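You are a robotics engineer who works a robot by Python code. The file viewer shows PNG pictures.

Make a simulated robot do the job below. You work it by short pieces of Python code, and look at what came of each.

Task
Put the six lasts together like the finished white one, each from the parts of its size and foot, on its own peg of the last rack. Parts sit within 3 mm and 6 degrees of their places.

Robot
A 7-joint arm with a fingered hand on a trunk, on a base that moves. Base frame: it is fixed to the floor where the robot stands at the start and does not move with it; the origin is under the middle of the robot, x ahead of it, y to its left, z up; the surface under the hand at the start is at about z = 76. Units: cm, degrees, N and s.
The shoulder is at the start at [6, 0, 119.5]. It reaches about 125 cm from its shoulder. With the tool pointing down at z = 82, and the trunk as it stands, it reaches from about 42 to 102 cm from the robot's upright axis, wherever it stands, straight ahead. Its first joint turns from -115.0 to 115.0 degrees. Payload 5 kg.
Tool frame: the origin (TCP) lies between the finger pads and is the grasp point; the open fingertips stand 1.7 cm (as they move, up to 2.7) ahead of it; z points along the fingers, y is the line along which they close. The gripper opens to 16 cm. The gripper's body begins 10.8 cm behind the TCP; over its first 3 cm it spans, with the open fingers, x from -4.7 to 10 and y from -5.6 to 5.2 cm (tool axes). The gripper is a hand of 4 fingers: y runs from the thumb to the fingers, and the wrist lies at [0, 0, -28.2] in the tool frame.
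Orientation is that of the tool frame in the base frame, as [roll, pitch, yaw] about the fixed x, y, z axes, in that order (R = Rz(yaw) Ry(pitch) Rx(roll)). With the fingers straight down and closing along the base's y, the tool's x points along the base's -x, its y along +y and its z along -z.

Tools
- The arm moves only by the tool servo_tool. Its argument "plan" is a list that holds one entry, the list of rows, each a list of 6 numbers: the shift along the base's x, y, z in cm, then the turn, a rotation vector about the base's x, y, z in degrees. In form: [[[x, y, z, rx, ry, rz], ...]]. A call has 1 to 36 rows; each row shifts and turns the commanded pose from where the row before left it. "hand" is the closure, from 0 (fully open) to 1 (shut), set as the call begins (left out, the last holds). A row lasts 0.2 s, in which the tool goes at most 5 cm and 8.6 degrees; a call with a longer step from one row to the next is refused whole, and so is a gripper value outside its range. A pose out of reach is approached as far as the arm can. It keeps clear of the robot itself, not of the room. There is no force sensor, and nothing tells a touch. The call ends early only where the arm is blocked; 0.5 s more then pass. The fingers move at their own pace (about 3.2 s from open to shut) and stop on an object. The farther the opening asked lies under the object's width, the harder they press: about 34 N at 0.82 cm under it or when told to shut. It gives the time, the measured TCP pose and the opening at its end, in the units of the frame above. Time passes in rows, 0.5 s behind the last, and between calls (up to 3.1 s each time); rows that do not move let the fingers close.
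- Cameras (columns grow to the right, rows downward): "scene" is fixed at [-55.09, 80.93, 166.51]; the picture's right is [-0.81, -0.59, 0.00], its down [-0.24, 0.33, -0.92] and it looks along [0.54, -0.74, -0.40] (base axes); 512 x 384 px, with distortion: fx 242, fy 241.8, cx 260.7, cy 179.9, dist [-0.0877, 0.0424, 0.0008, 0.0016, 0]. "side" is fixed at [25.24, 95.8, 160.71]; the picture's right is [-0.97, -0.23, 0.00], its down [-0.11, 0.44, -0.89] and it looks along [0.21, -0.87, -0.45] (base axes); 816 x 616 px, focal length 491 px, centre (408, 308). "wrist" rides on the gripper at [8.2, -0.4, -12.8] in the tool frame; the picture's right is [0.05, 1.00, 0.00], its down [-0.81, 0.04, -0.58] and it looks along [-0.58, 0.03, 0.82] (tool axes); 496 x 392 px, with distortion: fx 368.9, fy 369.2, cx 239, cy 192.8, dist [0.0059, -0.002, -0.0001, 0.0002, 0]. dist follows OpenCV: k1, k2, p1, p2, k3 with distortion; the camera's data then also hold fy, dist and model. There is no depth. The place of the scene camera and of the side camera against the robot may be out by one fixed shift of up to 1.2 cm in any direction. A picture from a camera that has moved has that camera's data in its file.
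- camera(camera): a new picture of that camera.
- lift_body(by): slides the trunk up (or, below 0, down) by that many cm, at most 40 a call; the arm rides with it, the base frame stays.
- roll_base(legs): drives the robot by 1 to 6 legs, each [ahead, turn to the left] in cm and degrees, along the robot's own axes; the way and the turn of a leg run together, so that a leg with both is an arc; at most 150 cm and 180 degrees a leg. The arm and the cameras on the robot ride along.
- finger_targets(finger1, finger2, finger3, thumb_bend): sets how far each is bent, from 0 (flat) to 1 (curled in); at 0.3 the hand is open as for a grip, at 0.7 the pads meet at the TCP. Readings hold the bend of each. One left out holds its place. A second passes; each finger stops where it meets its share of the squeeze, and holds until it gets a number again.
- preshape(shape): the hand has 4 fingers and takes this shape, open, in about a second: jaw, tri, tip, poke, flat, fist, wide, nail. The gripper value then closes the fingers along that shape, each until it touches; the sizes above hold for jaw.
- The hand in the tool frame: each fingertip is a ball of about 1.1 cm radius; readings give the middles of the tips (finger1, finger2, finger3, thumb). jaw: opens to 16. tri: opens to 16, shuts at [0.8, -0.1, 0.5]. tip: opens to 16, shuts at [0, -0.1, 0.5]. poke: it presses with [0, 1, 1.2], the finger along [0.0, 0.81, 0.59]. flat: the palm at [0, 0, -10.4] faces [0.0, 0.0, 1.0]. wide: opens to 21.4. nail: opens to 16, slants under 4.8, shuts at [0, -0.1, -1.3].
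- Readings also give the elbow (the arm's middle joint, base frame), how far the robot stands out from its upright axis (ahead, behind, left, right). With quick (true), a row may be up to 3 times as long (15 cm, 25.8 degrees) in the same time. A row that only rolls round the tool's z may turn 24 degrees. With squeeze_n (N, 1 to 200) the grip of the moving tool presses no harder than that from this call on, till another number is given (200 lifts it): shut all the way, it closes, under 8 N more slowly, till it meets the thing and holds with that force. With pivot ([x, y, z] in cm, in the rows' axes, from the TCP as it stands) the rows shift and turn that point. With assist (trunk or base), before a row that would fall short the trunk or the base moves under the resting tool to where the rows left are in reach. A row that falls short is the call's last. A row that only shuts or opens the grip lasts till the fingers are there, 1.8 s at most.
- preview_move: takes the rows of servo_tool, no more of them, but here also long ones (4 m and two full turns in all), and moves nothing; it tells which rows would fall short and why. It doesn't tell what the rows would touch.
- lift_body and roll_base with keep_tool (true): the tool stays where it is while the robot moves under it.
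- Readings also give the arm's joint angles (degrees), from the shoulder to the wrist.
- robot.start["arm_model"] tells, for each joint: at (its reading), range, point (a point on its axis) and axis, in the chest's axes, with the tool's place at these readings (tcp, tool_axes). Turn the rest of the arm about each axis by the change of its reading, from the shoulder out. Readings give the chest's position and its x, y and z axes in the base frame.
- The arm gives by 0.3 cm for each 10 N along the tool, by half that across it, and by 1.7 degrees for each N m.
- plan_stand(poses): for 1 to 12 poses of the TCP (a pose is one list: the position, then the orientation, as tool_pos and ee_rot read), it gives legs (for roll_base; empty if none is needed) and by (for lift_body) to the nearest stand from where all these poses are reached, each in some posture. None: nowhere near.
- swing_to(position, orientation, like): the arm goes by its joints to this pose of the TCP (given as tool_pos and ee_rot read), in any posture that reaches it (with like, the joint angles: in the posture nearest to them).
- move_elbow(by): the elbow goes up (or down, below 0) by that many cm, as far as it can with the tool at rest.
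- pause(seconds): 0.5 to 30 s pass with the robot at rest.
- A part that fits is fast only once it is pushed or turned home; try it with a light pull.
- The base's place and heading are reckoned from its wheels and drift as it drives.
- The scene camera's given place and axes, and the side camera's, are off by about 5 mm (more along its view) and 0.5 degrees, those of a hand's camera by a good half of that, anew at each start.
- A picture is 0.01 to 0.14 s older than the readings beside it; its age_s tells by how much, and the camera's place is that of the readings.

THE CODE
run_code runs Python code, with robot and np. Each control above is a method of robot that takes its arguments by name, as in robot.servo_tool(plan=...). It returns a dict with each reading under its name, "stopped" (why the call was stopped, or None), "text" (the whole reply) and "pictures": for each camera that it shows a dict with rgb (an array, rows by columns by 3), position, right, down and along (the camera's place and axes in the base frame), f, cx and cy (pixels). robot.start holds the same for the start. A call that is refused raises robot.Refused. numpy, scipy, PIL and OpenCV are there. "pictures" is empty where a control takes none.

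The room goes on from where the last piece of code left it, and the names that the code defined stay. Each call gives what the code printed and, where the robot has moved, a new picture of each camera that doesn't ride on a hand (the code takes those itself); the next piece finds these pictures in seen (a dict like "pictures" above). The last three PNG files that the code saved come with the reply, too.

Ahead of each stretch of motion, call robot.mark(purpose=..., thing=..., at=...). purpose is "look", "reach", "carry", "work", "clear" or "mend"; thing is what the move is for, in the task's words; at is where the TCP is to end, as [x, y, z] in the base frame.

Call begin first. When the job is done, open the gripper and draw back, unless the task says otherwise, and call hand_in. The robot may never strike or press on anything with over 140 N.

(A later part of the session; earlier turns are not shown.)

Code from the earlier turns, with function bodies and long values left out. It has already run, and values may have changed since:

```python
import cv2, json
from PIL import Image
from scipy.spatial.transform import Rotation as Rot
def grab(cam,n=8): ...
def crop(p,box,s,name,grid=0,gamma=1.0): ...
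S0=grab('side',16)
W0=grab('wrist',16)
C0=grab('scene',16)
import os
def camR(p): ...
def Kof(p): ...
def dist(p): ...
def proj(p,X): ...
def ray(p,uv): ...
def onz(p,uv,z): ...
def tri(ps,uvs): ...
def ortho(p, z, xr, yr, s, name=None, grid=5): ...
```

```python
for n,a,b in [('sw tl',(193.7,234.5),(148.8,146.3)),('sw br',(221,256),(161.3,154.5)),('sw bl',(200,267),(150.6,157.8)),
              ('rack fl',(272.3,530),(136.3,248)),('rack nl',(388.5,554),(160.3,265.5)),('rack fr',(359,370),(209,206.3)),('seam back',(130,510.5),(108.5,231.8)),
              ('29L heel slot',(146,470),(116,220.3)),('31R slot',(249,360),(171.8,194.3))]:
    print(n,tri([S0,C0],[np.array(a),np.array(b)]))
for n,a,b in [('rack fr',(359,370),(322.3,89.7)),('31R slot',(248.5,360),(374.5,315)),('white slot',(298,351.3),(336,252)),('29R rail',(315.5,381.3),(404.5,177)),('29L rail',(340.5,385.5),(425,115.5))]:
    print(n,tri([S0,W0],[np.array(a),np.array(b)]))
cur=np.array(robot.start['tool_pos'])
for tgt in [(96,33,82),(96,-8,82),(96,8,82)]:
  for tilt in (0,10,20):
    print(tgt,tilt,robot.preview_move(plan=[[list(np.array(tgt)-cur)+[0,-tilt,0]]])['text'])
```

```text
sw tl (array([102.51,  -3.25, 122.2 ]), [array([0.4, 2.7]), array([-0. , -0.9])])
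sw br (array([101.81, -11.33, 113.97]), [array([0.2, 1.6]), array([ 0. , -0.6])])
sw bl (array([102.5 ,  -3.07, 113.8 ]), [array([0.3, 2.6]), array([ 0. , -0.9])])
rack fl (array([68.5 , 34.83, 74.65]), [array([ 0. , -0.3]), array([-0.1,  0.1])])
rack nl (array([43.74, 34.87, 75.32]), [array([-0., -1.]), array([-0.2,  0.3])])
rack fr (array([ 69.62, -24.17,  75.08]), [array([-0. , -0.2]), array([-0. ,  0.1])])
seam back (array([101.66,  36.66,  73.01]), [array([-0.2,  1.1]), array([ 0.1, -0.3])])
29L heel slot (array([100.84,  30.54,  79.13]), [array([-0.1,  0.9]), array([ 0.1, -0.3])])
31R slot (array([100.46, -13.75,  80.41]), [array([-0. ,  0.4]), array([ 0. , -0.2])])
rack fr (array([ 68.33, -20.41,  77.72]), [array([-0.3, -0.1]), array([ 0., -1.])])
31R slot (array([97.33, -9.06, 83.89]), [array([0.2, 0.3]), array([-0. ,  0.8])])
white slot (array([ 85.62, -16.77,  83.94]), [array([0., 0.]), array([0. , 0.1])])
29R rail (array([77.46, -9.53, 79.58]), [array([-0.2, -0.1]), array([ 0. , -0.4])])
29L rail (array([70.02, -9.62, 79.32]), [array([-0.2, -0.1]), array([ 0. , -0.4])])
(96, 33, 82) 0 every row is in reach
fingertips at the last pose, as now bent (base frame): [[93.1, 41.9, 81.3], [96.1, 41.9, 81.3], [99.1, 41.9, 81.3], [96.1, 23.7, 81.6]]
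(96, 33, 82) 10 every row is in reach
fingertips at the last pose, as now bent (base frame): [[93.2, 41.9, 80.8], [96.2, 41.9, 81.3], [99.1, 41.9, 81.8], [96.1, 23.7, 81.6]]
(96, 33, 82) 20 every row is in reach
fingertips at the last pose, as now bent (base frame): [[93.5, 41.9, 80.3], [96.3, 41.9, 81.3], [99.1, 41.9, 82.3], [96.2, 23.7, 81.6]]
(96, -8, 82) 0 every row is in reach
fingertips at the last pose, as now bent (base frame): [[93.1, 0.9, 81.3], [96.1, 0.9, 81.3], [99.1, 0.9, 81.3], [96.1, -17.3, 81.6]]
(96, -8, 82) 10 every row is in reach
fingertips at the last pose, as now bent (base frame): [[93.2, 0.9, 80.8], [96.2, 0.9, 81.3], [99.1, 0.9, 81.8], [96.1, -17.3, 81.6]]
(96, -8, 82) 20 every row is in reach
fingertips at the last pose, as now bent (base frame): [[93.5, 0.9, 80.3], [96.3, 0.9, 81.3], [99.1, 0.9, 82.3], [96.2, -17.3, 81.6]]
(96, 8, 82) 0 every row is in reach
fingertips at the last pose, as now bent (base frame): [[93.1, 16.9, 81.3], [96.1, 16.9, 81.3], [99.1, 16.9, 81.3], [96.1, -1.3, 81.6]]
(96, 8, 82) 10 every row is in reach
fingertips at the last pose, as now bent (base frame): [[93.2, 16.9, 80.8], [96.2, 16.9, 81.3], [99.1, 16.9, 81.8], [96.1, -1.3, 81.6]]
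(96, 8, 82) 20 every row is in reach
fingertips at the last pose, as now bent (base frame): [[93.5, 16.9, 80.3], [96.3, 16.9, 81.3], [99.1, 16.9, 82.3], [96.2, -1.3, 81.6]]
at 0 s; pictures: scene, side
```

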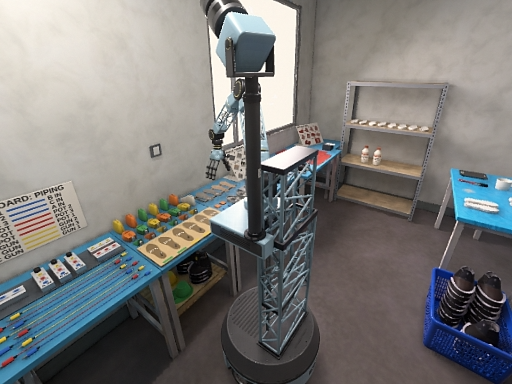

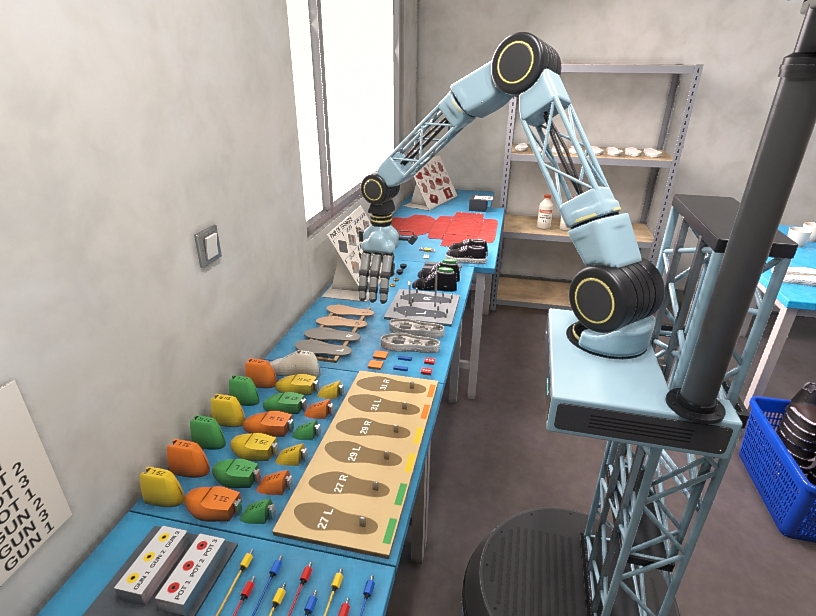

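```python
from scipy.interpolate import splprep, splev
import pickle
def Rof(r): return Rot.from_euler('xyz',r['ee_rot'],degrees=True)
RDOWN=Rot.from_matrix(np.array([[-1,0,0],[0,1,0],[0,0,-1.]]))
ST={'r':robot.start,'cmd':np.array(robot.start['tool_pos'],float),'R':RDOWN}
LOG=[]
def rows_for(pts,R1=None,v=4.0,ease=True,smooth=True,rot_span=(0,1),nmin=1):
    P=np.vstack([ST['cmd']]+[np.array(p,float) for p in pts])
    if smooth and len(P)>2:
        # round the corners (Chaikin), ends kept
        Q=P
        for _ in range(3):
            N=[Q[0]]
            for i in range(len(Q)-1):
                a,b=Q[i],Q[i+1]; L=np.linalg.norm(b-a)+1e-9; f=min(0.25,smooth*3.0/L)
                if i>0: N.append(a+(b-a)*f)
                if i<len(Q)-2: N.append(b-(b-a)*f)
            N.append(Q[-1]); Q=np.array(N)
        P=Q
    s=np.r_[0,np.cumsum(np.linalg.norm(np.diff(P,axis=0),axis=1))]; L=s[-1]
    R0=ST['R']; rv=(R1*R0.inv()).as_rotvec(degrees=True) if R1 is not None else np.zeros(3)
    n=max(nmin,int(np.ceil(L/v)),int(np.ceil(np.linalg.norm(rv)/(rot_span[1]-rot_span[0])/5)))
    if ease and n>=2:
        w=np.r_[0.3,0.7,np.ones(n-1),0.7,0.3] if n>=4 else np.r_[0.5,np.ones(n-1),0.5]
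    else: w=np.ones(n)
    u=np.r_[0,np.cumsum(w)]/w.sum()
    X=np.stack([np.interp(u*L,s,P[:,k]) for k in range(3)],1) if L>1e-6 else np.tile(P[0],(len(u),1))
    ur=np.clip((u-rot_span[0])/(rot_span[1]-rot_span[0]),0,1)
    return np.c_[np.diff(X,axis=0),np.diff(ur)[:,None]*rv]
def send(rows,hand=None,**kw):
    rows=np.asarray(rows,float)
    a=dict(plan=[rows.tolist()],**kw)
    if hand is not None: a['hand']=float(hand)
    r=robot.servo_tool(**a)
    ST['cmd']=ST['cmd']+rows[:,:3].sum(0)
    for q in rows: ST['R']=Rot.from_rotvec(q[3:],degrees=True)*ST['R']
    ST['r']=r
    e=np.array(r['tool_pos'])-ST['cmd']; er=(Rof(r)*ST['R'].inv()).as_rotvec(degrees=True)
    LOG.append((ST['cmd'].copy(),ST['R'],{k:v for k,v in r.items() if k!='pictures'}))
    print('t',r['t'],'pos',r['tool_pos'],'err',e,'rerr',er,'w',r['grip_width'],'bend',r['bend'],'STOP' if r['stopped'] else '',r['stopped'] or '')
    return r
def go(pts,R1=None,hand=None,v=4.0,ease=True,smooth=True,rot_span=(0,1),nmin=1,**kw):
    if np.ndim(pts)==1: pts=[pts]
    return send(rows_for(pts,R1,v,ease,smooth,rot_span,nmin),hand,**kw)
V={}
def snap(name,n=6):
    acc=None;ps=[]
    for i in range(n):
        r=robot.camera(camera='wrist'); p=r['pictures']['wrist']; ps.append(p)
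    p=dict(ps[-1]); p['rgb']=np.mean([q['rgb'].astype(np.float32) for q in ps],0)
    p['read']={k:v for k,v in r.items() if k not in('pictures',)}
    p['cmd']=ST['cmd'].copy(); p['Rcmd']=ST['R']
    V[name]=p
    return p
def show(p,name='a.png',s=2.5): crop(p,(0,0,496,392),s,name,20)
p=snap('p0'); print(p['read'])
robot.mark(purpose='look',thing='pegs of the last rack',at=[53,-9,99])
r=go([(53,-9,99)])
print(r.keys(), r['pictures'].keys())
show(snap('p1'))
```

```text
{'stopped': None, 'text': 'taken', 'taken': ''}
t 2.3 pos [53.22, -9.13, 98.93] err [ 0.22 -0.13 -0.07] rerr [-0.1 -0.1  0.1] w 15.98 bend [0.3, 0.3, 0.3, 0.3]  
dict_keys(['stopped', 'text', 't', 'tool_pos', 'ee_rot', 'grip_width', 'shape', 'bend', 'fingertips', 'joint angles', 'elbow', "joints allow a turn about the tool's z of", 'trunk travel left (down, up)', 'robot x, y, heading', 'stands out', 'chest position', 'chest axes', 'pictures']) dict_keys([])
at 2 s; pictures: scene, side, a.png
```

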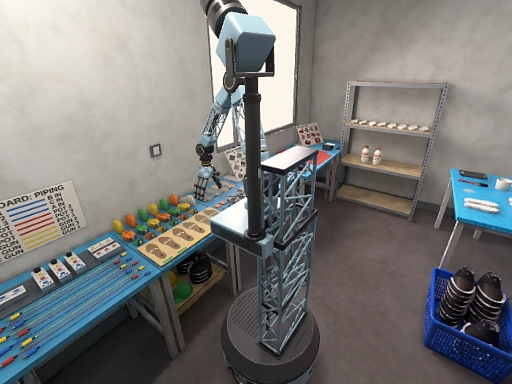

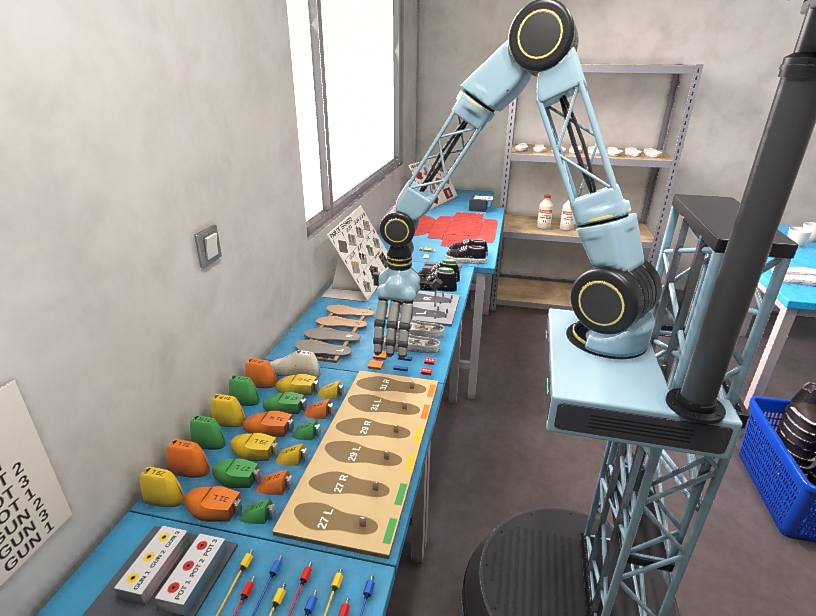

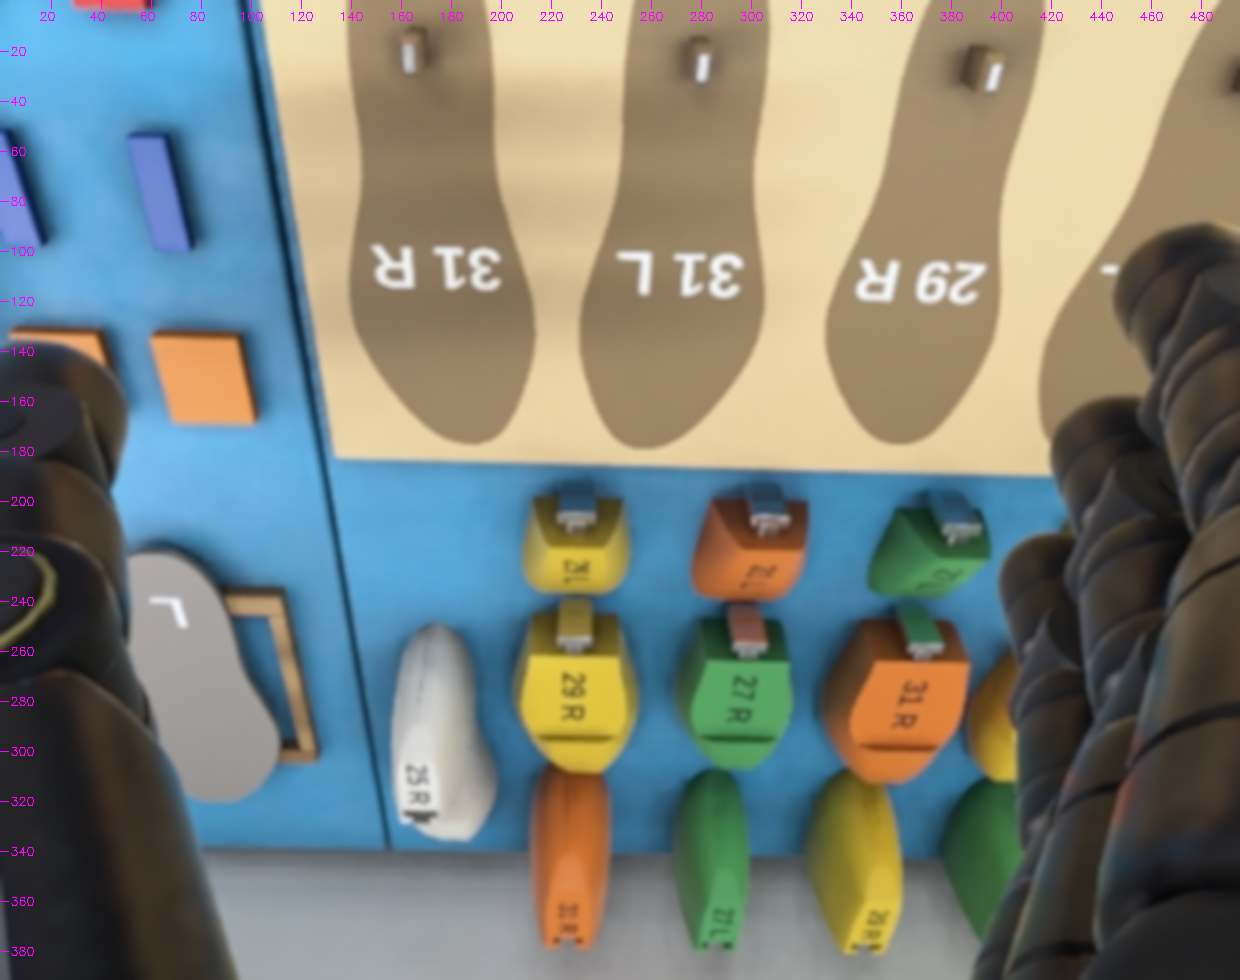

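```python
robot.mark(purpose='look',thing='pegs of the last rack',at=[51,25,91])
r=go([(51,8,94)]); print(r['text'])
show(snap('p2'),'a.png')
r=go([(51,25,91)])
show(snap('p3'),'b.png')
```

```text
t 4.3 pos [51.0, 7.99, 93.82] err [ 0.   -0.01 -0.18] rerr [-0.2 -0.   0.1] w 15.98 bend [0.3, 0.3, 0.3, 0.3]  
t: 4.3
tool_pos: [51.0, 7.99, 93.82]
ee_rot: [-179.8, 0.0, -179.9]
grip_width: 15.98
shape: jaw
bend: [0.3, 0.3, 0.3, 0.3]
fingertips: [[2.88, 9.03, 0.62], [0.04, 9.06, 0.55], [-2.99, 9.04, 0.66], [-0.07, -9.18, 0.42]]
joint angles: [7.4, 25.6, 19.9, 133.7, -21.8, 23.5, -59.2]
elbow: [31.19, -1.91, 162.89]
joints allow a turn about the tool's z of: [320.0, -160.0]
trunk travel left (down, up): [-55.0, 44.0]
robot x, y, heading: [0.04, 0.22, 0.2]
stands out: [57.8, 31.0, 35.0, 35.0]
chest position: [0.03, 0.04, 119.44]
chest axes: [[1.0, 0.0, -0.0001], [0.0, 1.0, -0.0001], [0.0001, 0.0001, 1.0]]
t 6.3 pos [51.09, 24.91, 91.05] err [ 0.09 -0.09  0.05] rerr [-0.2 -0.   0.1] w 15.98 bend [0.3, 0.3, 0.3, 0.3]
at 6 s; pictures: scene, side, a.png, b.png
```

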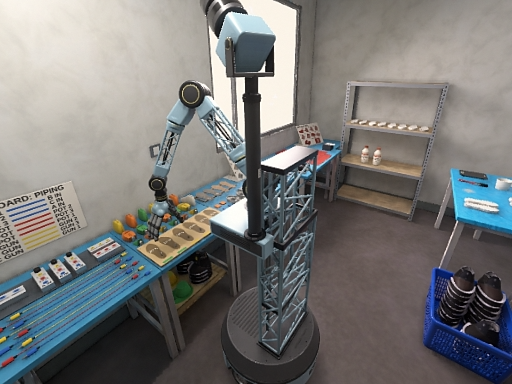

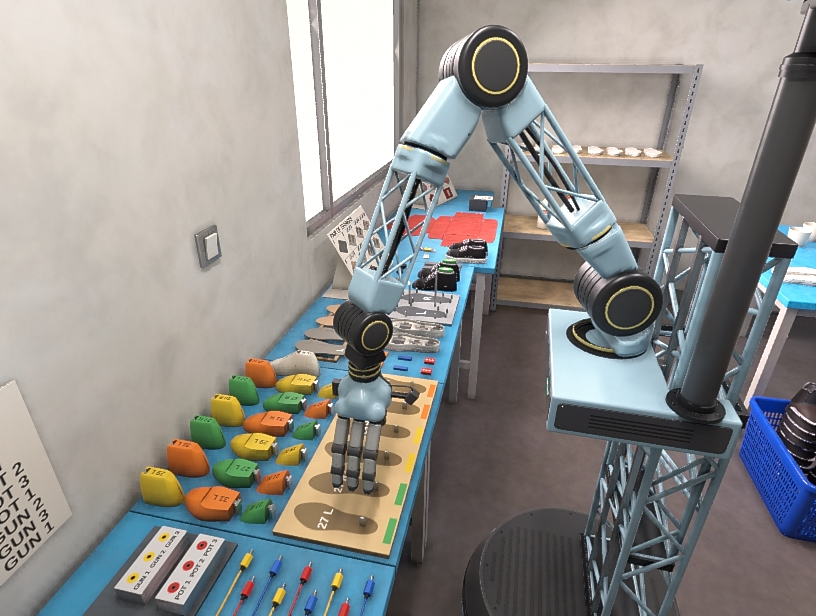

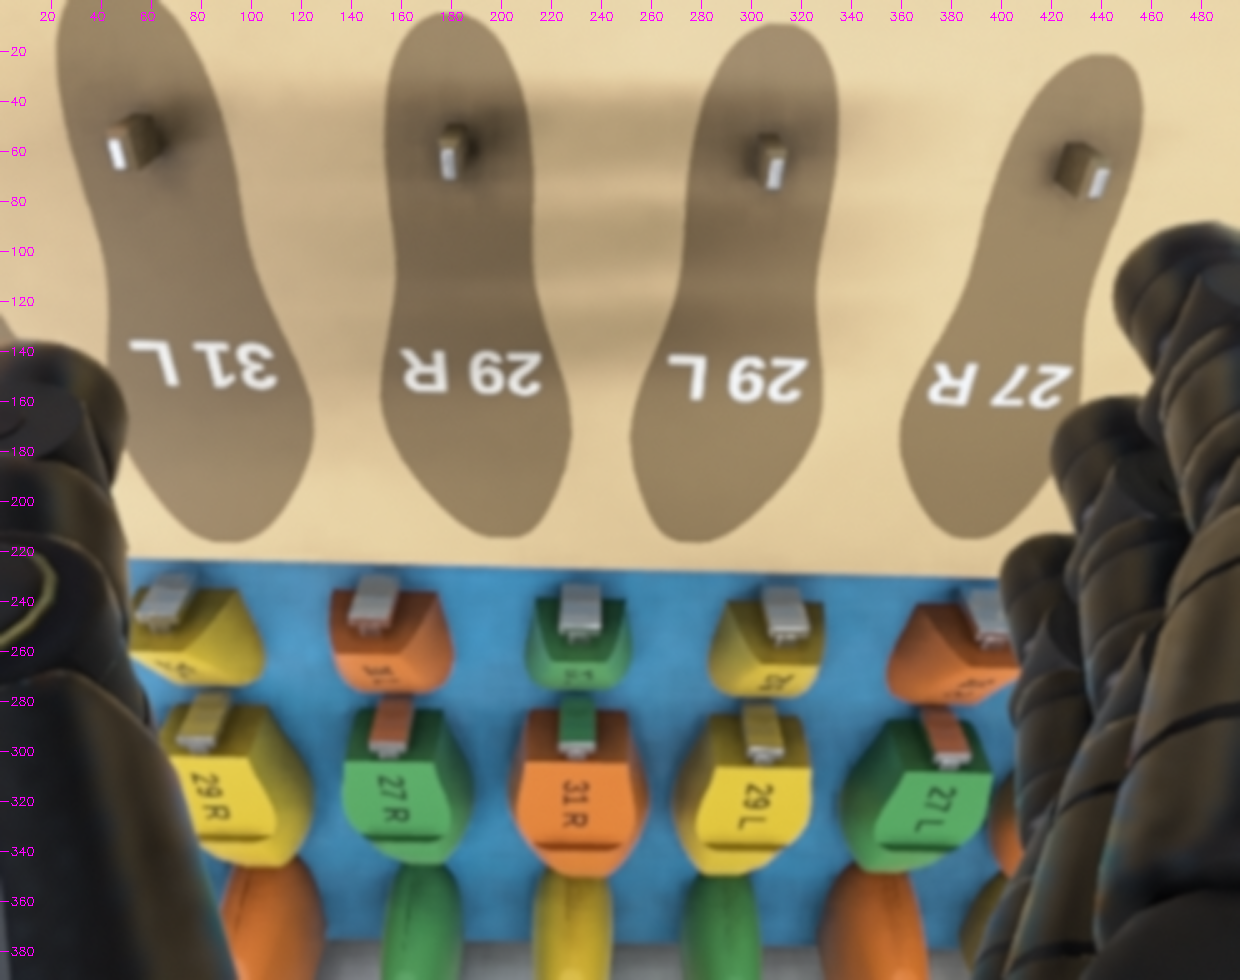

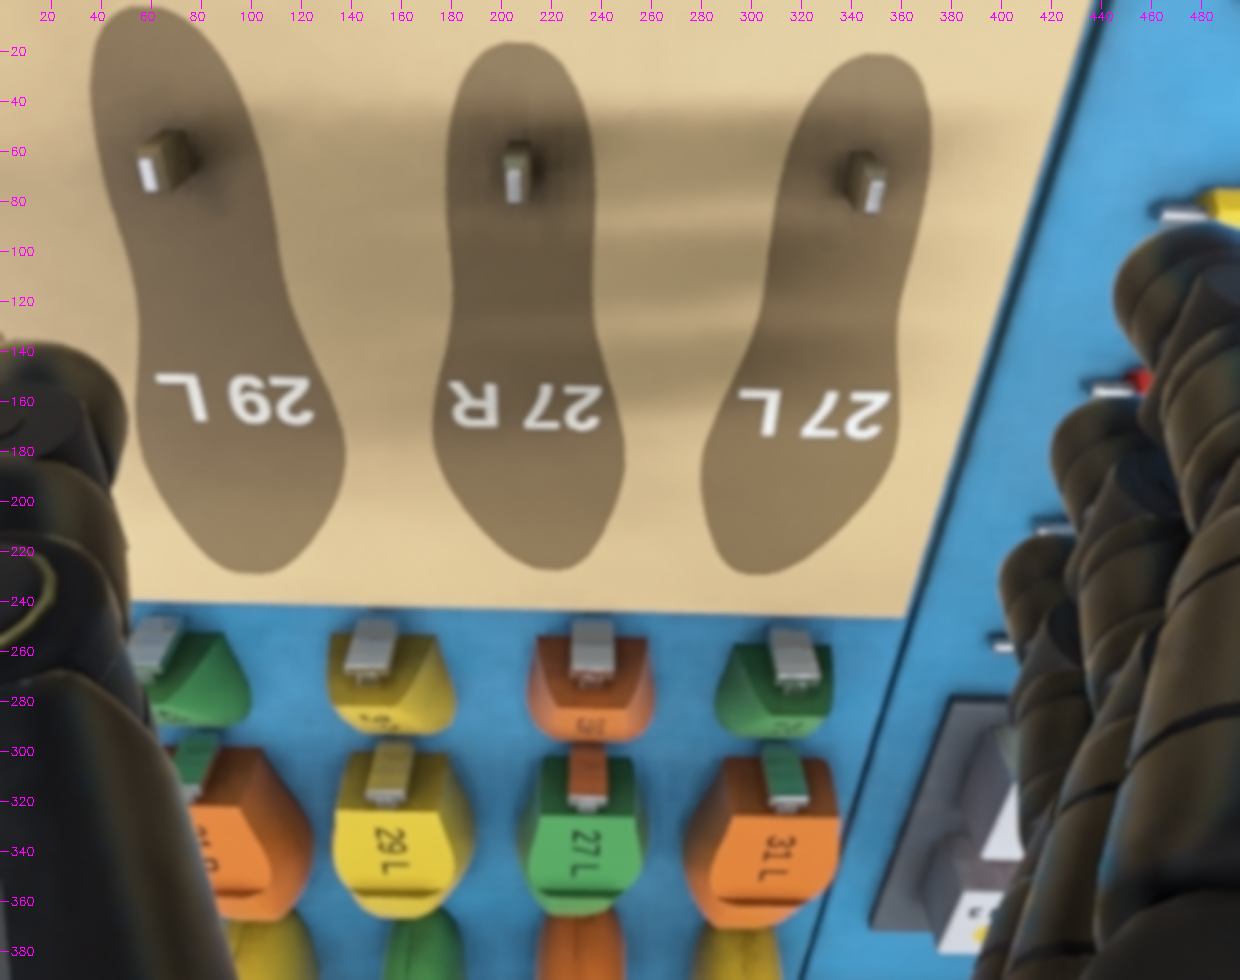

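```python
robot.mark(purpose='reach',thing='heel 29 L',at=[70,29,89])
r=go([(70,29,89)])
show(snap('p4'),'a.png')
a=crop(V['p3'],(45,40,95,90),10,'t.png',5); b=crop(V['p3'],(180,45,230,95),10,'t.png',5); c=crop(V['p2'],(30,35,80,85),10,'t.png',5); d=crop(V['p2'],(410,45,460,95),10,'t.png',5)
os.remove('t.png')
Image.fromarray(np.vstack([np.hstack([a,b]),np.hstack([c,d])])).save('b.png')
```

```text
t 8.4 pos [70.26, 28.97, 89.09] err [ 0.26 -0.03  0.09] rerr [-0.1  0.1  0.1] w 15.98 bend [0.3, 0.3, 0.3, 0.3]
at 8 s; pictures: scene, side, a.png, b.png
```

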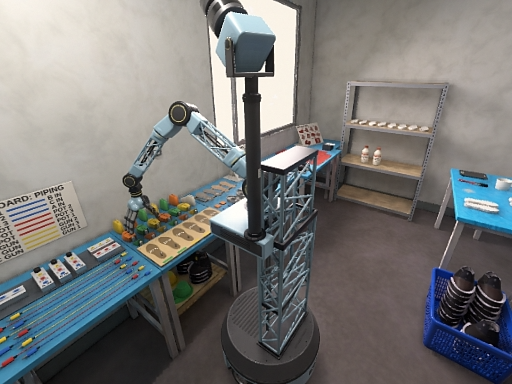

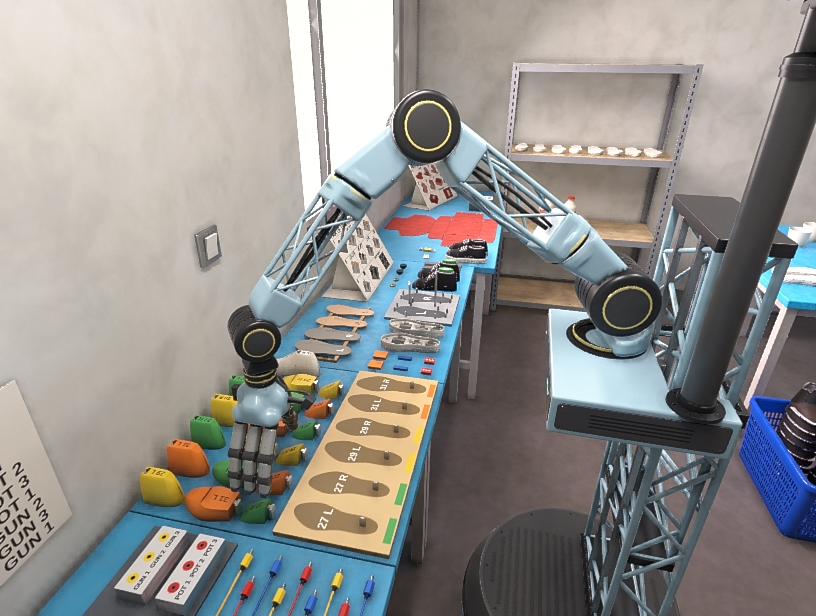

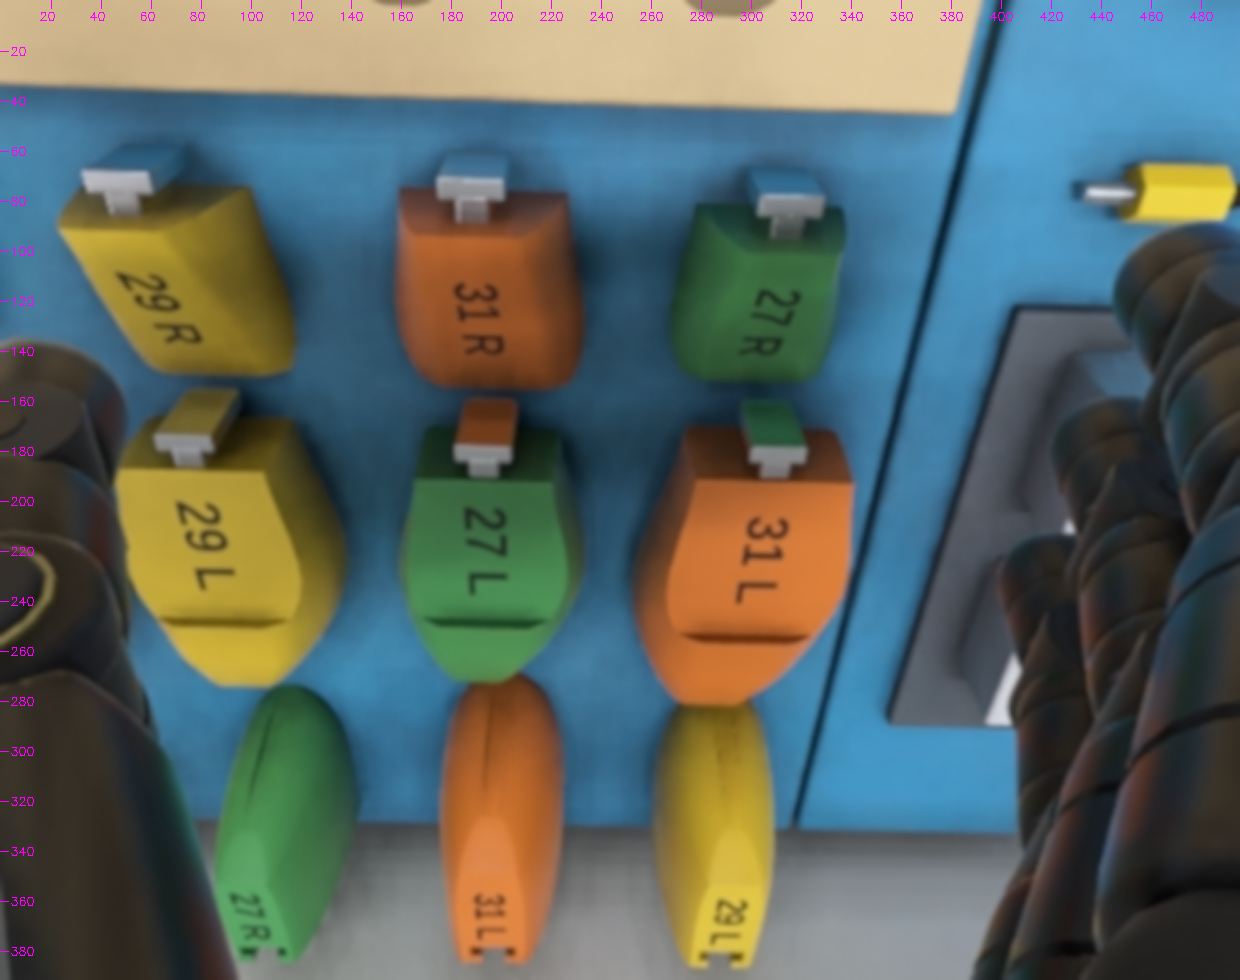

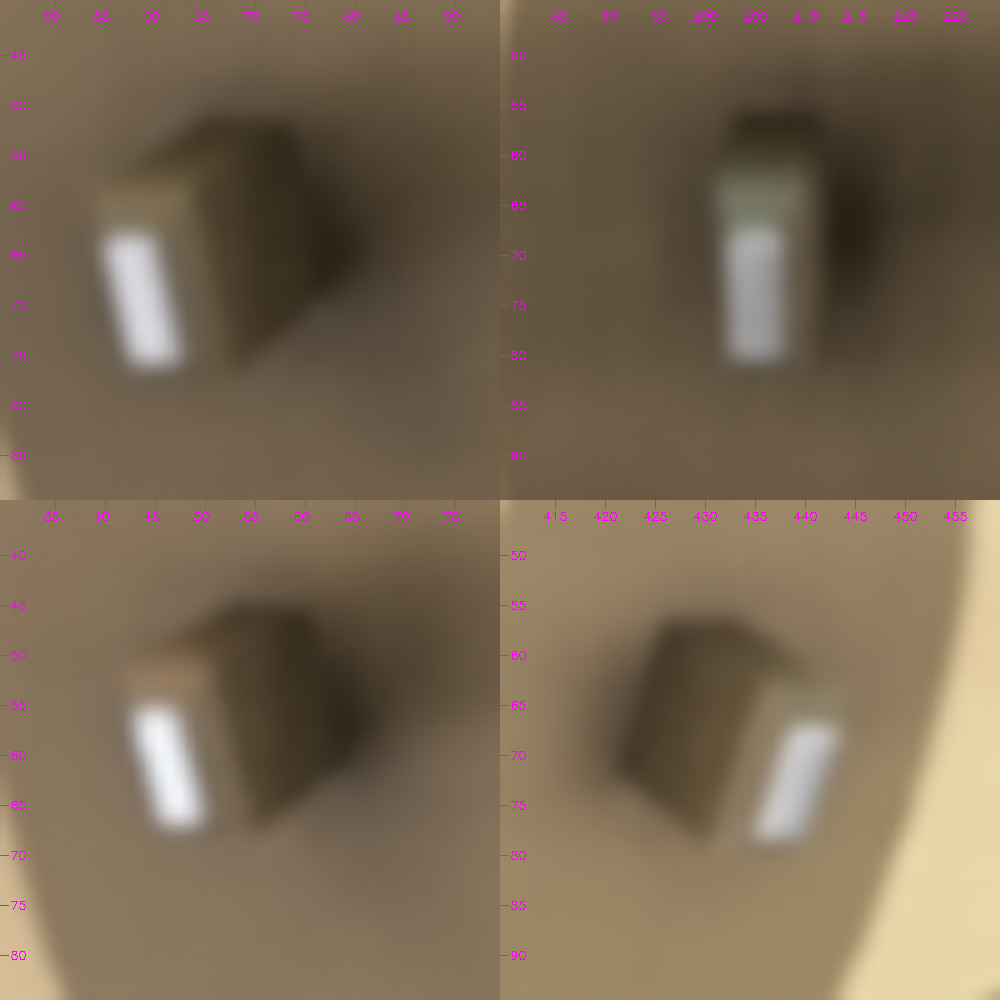

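```python
from scipy.optimize import least_squares
from scipy import ndimage as ndi
for k,p in V.items(): print(k,p['position'],p['along'],p['right'],p['cmd'])
def gray(a): return a@np.array([0.3,0.5,0.2],np.float32)
def patch(p,X,h,s=25,img=None):
    n=int(h*s); g=np.arange(-n,n+1)/s
    Y,Xx=np.meshgrid(X[1]-g,X[0]-g); P=np.stack([Xx,Y,np.full_like(Y,X[2])],-1)
    uv=proj(p,P).astype(np.float32)
    im=cv2.remap(gray(p['rgb']) if img is None else img,uv[...,0],uv[...,1],cv2.INTER_CUBIC)
    ok=(uv[...,0].min()>1)&(uv[...,0].max()<p['rgb'].shape[1]-2)&(uv[...,1].min()>1)&(uv[...,1].max()<p['rgb'].shape[0]-2)
    return im,ok
def match(pa,Xa,pb,Xb,h=1.2,search=0.8,s=25):
    A,oka=patch(pa,Xa,h,s); B,okb=patch(pb,Xb,h+search,s)
    if not(oka and patch(pb,Xb,h,s)[1]): return None
    f=lambda I: cv2.GaussianBlur(I,(0,0),1.0)
    c=cv2.matchTemplate(f(B),f(A),cv2.TM_CCOEFF_NORMED)
    i,j=np.unravel_index(c.argmax(),c.shape)
    if i in(0,c.shape[0]-1) or j in (0,c.shape[1]-1): return None
    w=c[i-1:i+2,j-1:j+2].astype(float)
    g=np.array([(w[2,1]-w[0,1])/2,(w[1,2]-w[1,0])/2]); H=np.array([[w[2,1]-2*w[1,1]+w[0,1],(w[2,2]-w[2,0]-w[0,2]+w[0,0])/4],[0,w[1,2]-2*w[1,1]+w[1,0]]]);H[1,0]=H[0,1]
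    d=-np.linalg.solve(H,g)
    off=(np.array([i,j])+d-(c.shape[0]-1)/2)/s
    return np.array([Xb[0]-off[0],Xb[1]-off[1],Xb[2]]),c.max()
ims=[ortho(V[k],77.3,(44,72),(-22,38),20) for k in ['p1','p2','p3']]
Image.fromarray(np.vstack(ims)).save('a.png')
```

```text
p0 [ 55.39 -29.79 115.43] [ 0.58  0.03 -0.82] [-0.05  1.    0.  ] [ 63.53 -29.13 102.67]
p1 [ 45.02  -9.52 111.74] [ 0.58  0.03 -0.82] [-0.05  1.   -0.  ] [53. -9. 99.]
p2 [ 42.87   7.57 106.61] [ 0.58  0.03 -0.82] [-0.05  1.   -0.  ] [51.  8. 94.]
p3 [ 42.95  24.4  103.78] [ 0.58  0.03 -0.82] [-0.05  1.   -0.  ] [51. 25. 91.]
p4 [ 62.14  28.35 101.9 ] [ 0.57  0.03 -0.82] [-0.05  1.    0.  ] [70. 29. 89.]
at 8 s; pictures: a.png
```

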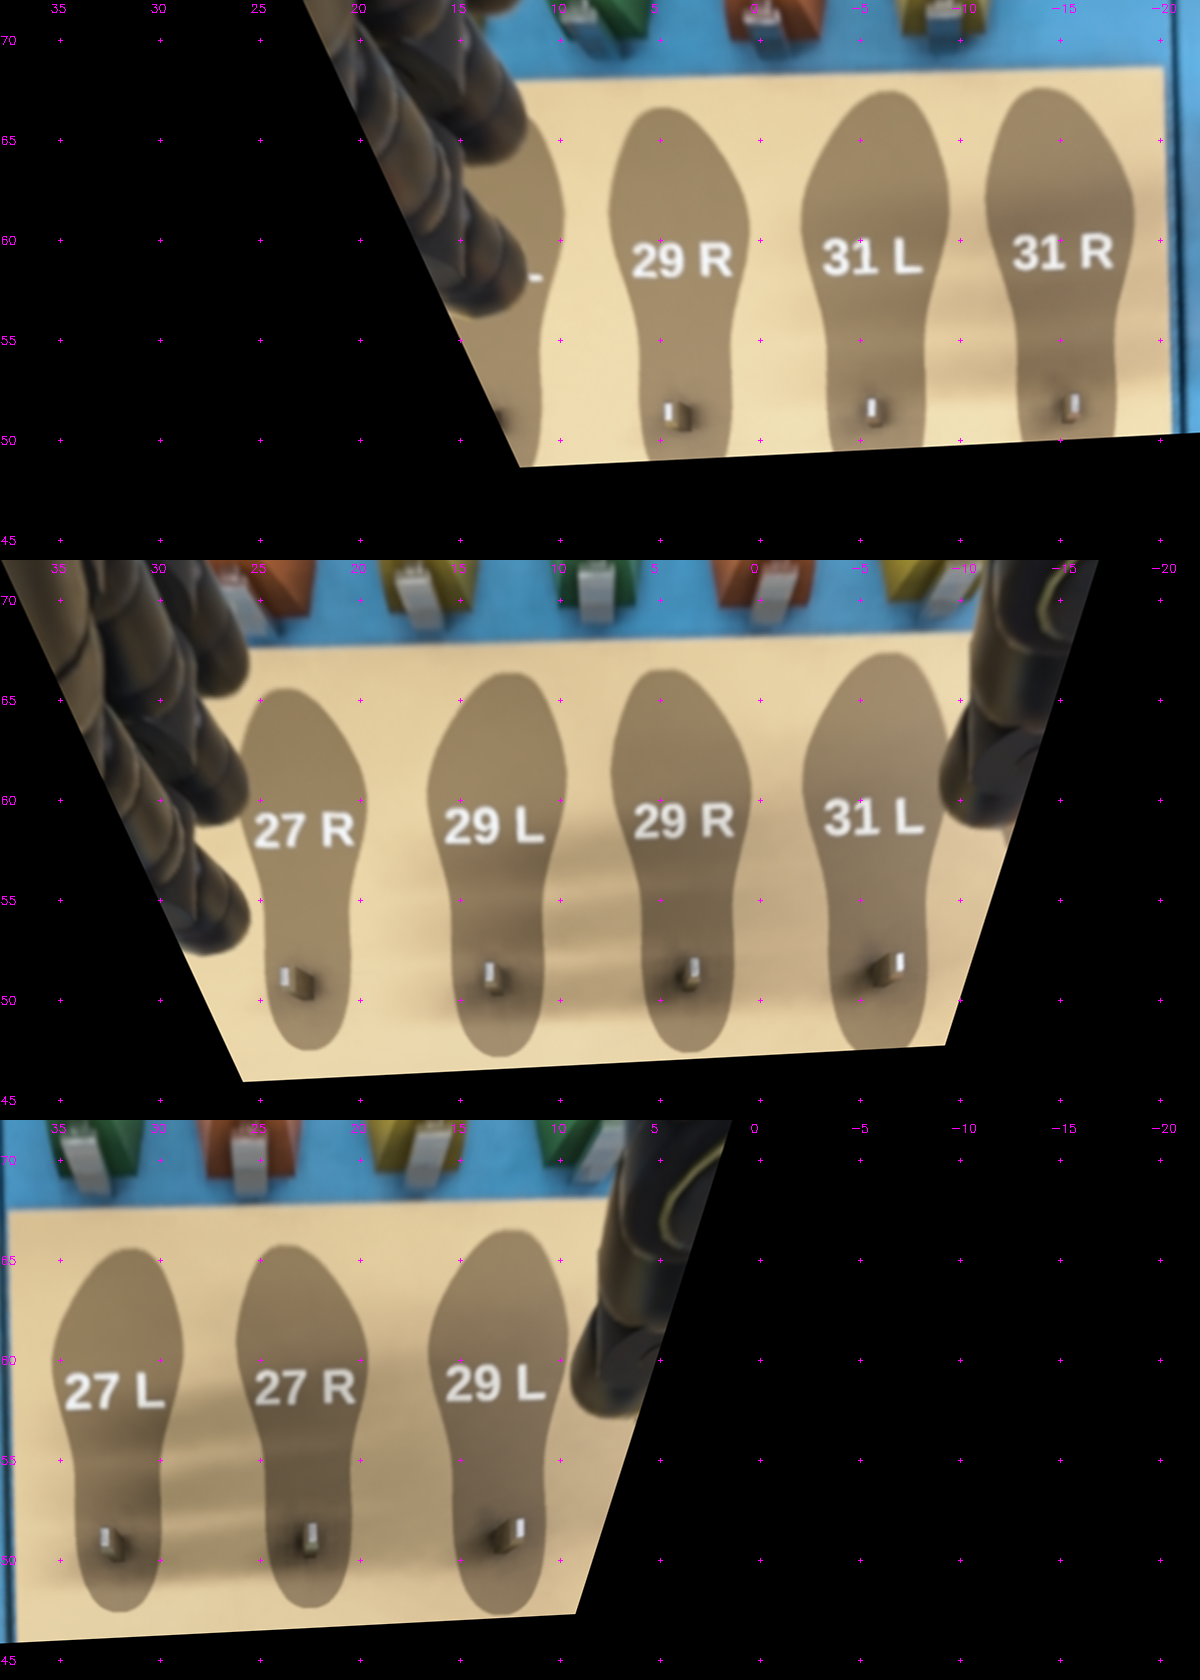

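```python
OPENMASK=np.zeros((392,496),np.uint8)
cv2.fillPoly(OPENMASK,[np.array([(0,132),(45,138),(56,170),(55,230),(65,290),(100,392),(0,392)]),np.array([(496,85),(455,90),(440,115),(445,155),(420,165),(415,210),(396,220),(398,320),(384,392),(496,392)])],1)
def visible(p,X,h,mask=OPENMASK):
    g=np.linspace(-h,h,7); P=np.array([[X[0]+a,X[1]+b,X[2]] for a in g for b in g]); uv=proj(p,P)
    H,W=p['rgb'].shape[:2]
    if uv[:,0].min()<2 or uv[:,1].min()<2 or uv[:,0].max()>W-3 or uv[:,1].max()>H-3: return False
    return mask is None or not mask[uv[:,1].astype(int),uv[:,0].astype(int)].any()
feats=[]
fy=[32.1,22.6,13.1,3.6,-5.9,-15.4]; toe=[(65.5,31.4),(65.7,23.7),(66.4,12.5),(66.6,4.8),(67.4,-6.5),(67.6,-14.1)]
for i,y in enumerate(fy):
    xl=58.4+0.2*i
    feats+= [('rack',(xl,y+1.4,77.3),1.2),('rack',(xl,y-1.6,77.3),1.2),('rack',(toe[i][0]-0.5,toe[i][1],77.3),1.3),('rack',(48.0,y-0.05,77.3),1.3),('peg%d'%i,(50.6+0.19*i,y,79.2),0.6)]
feats+=[('rack',(68.6,-20,77.3),0.7),('rack',(67.6,37.6,77.3),0.7)]
py=[33.6,25.2,16.5,8.0,-0.6,-9.3]
for i,y in enumerate(py):
    feats+=[('fore%d'%i,(81.3,y,79.4),1.4),('htop%d'%i,(95.3,y,83.3),1.0)]
feats+=[('insole',(79.3,-29.7,77),1.3),('white',(84,-16.7,83.3),1.0)]
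def collect(feats,names,Vs):
    obs=[];X0=[];kinds=[]
    for kind,X,h in feats:
        X=np.array(X,float)
        vs=[k for k in names if visible(Vs[k],X,h)]
        if len(vs)<2: continue
        vs.sort(key=lambda k:np.linalg.norm(X-Vs[k]['position']))
        ref=vs[0]; o=[(ref,proj(Vs[ref],X))]
        for k in vs[1:]:
            m=match(Vs[ref],X,Vs[k],X,h,0.9)
            if m is not None and m[1]>0.8: o.append((k,proj(Vs[k],m[0])))
        if len(o)>=2:
            for k,uv in o: obs.append((len(X0),k,uv))
            X0.append(X);kinds.append(kind)
    return obs,np.array(X0),kinds
def corrected(p,he,d=np.zeros(6)):
    q=dict(p); R=camR(p)
    U,_,Vt=np.linalg.svd(R); R=U@Vt
    R2=Rot.from_rotvec(he[:3],degrees=True).as_matrix()@R@Rot.from_rotvec(d[3:],degrees=True).as_matrix().T
    q['right'],q['down'],q['along']=R2; q['position']=np.array(p['position'])+d[:3]+(R.T@he[3:6] if len(he)>3 else 0)
    return q
def BA(obs,X0,kinds,names,Vs,sp=0.05,sr=0.1):
    nv=len(names);nx=len(X0); israck=np.array([k=='rack' for k in kinds])
    def un(x): return x[:3],x[3],x[4:4+6*nv].reshape(nv,6),x[4+6*nv:].reshape(nx,3)
    byv={k:([o[0] for o in obs if o[1]==k],np.array([o[2] for o in obs if o[1]==k])) for k in names}
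    def f(x):
        he,zr,D,X=un(x); r=[]
        for i,k in enumerate(names):
            idx,uv=byv[k]
            if len(idx): r.append(((proj(corrected(Vs[k],he,D[i]),X[idx])-uv)/0.25).ravel())
        r+= [(D[:,:3]/sp).ravel(),(D[:,3:]/sr).ravel(),he/0.4,(X[israck,2]-zr)/0.005]
        return np.concatenate(r)
    s=least_squares(f,np.r_[np.zeros(3),77.3,np.zeros(6*nv),X0.ravel()],loss='soft_l1',f_scale=2)
    cov=np.linalg.inv(s.jac.T@s.jac)
    return un(s.x),s,np.sqrt(np.diag(cov))
names=['p0','p1','p2','p3','p4']
obs,X0,kinds=collect(feats,names,V)
(he,zr,D,X),s,sd=BA(obs,X0,kinds,names,V)
print(len(obs),'he',he,sd[:3],'zr',zr,sd[3]); print(D); print('rms px',np.sqrt(np.mean(s.fun[:2*len(obs)]**2))*0.25)
for k,x,i in zip(kinds,X,range(99)): print(k,x,[o[1] for o in obs if o[0]==i])
```

```text
46 he [ 0.43  0.05 -0.  ] [0.24 0.12 0.1 ] zr 77.43962194751269 0.10752069600993976
[[ 0.03  0.03  0.01  0.08 -0.05  0.01]
 [-0.02 -0.03 -0.   -0.07  0.04 -0.01]
 [-0.01  0.    0.02  0.01 -0.02 -0.03]
 [-0.03  0.03  0.01  0.07  0.06 -0.01]
 [ 0.04 -0.04 -0.03 -0.1  -0.06  0.04]]
rms px 0.07720354584031369
rack [58.71 21.04 77.44] ['p3', 'p2']
peg1 [50.84 22.66 79.51] ['p3', 'p2']
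rack [58.91 14.56 77.44] ['p3', 'p2']
rack [58.91 11.56 77.44] ['p3', 'p2']
rack [66.03 12.54 77.44] ['p3', 'p2']
peg2 [50.99 13.29 79.56] ['p3', 'p2']
rack [59.22  4.99 77.44] ['p2', 'p1']
rack [59.21  1.99 77.44] ['p2', 'p1']
rack [66.37  4.77 77.44] ['p2', 'p1']
peg3 [51.28  3.64 79.61] ['p2', 'p1']
rack [59.41 -4.52 77.44] ['p2', 'p1']
rack [67.17 -6.55 77.44] ['p2', 'p1']
peg4 [51.45 -5.76 79.58] ['p2', 'p1']
rack [ 67.32 -14.2   77.44] ['p1', 'p0']
rack [ 68.96 -19.91  77.44] ['p0', 'p1']
rack [67.81 37.45 77.44] ['p4', 'p3']
fore0 [81.46 33.52 79.6 ] ['p4', 'p3']
fore2 [81.45 16.52 79.62] ['p3', 'p2']
fore3 [81.69  7.97 79.58] ['p2', 'p1']
fore4 [81.7  -0.68 79.57] ['p2', 'p1']
fore5 [81.61 -9.4  79.56] ['p1', 'p0']
htop5 [95.45 -9.32 83.77] ['p0', 'p1']
white [ 84.2  -16.68  83.68] ['p0', 'p1']
at 8 s; pictures: none, as the robot has not moved
```

```python
robot.mark(purpose='reach',thing='heel 29 L',at=[83,31.5,89])
r=go([(83,31.5,89)])
show(snap('p5'),'a.png')
```

```text
t 10.2 pos [83.01, 31.41, 88.77] err [ 0.01 -0.09 -0.23] rerr [-0.1  0.1  0.1] w 15.98 bend [0.3, 0.3, 0.3, 0.3]
at 10 s; pictures: scene, side, a.png
```

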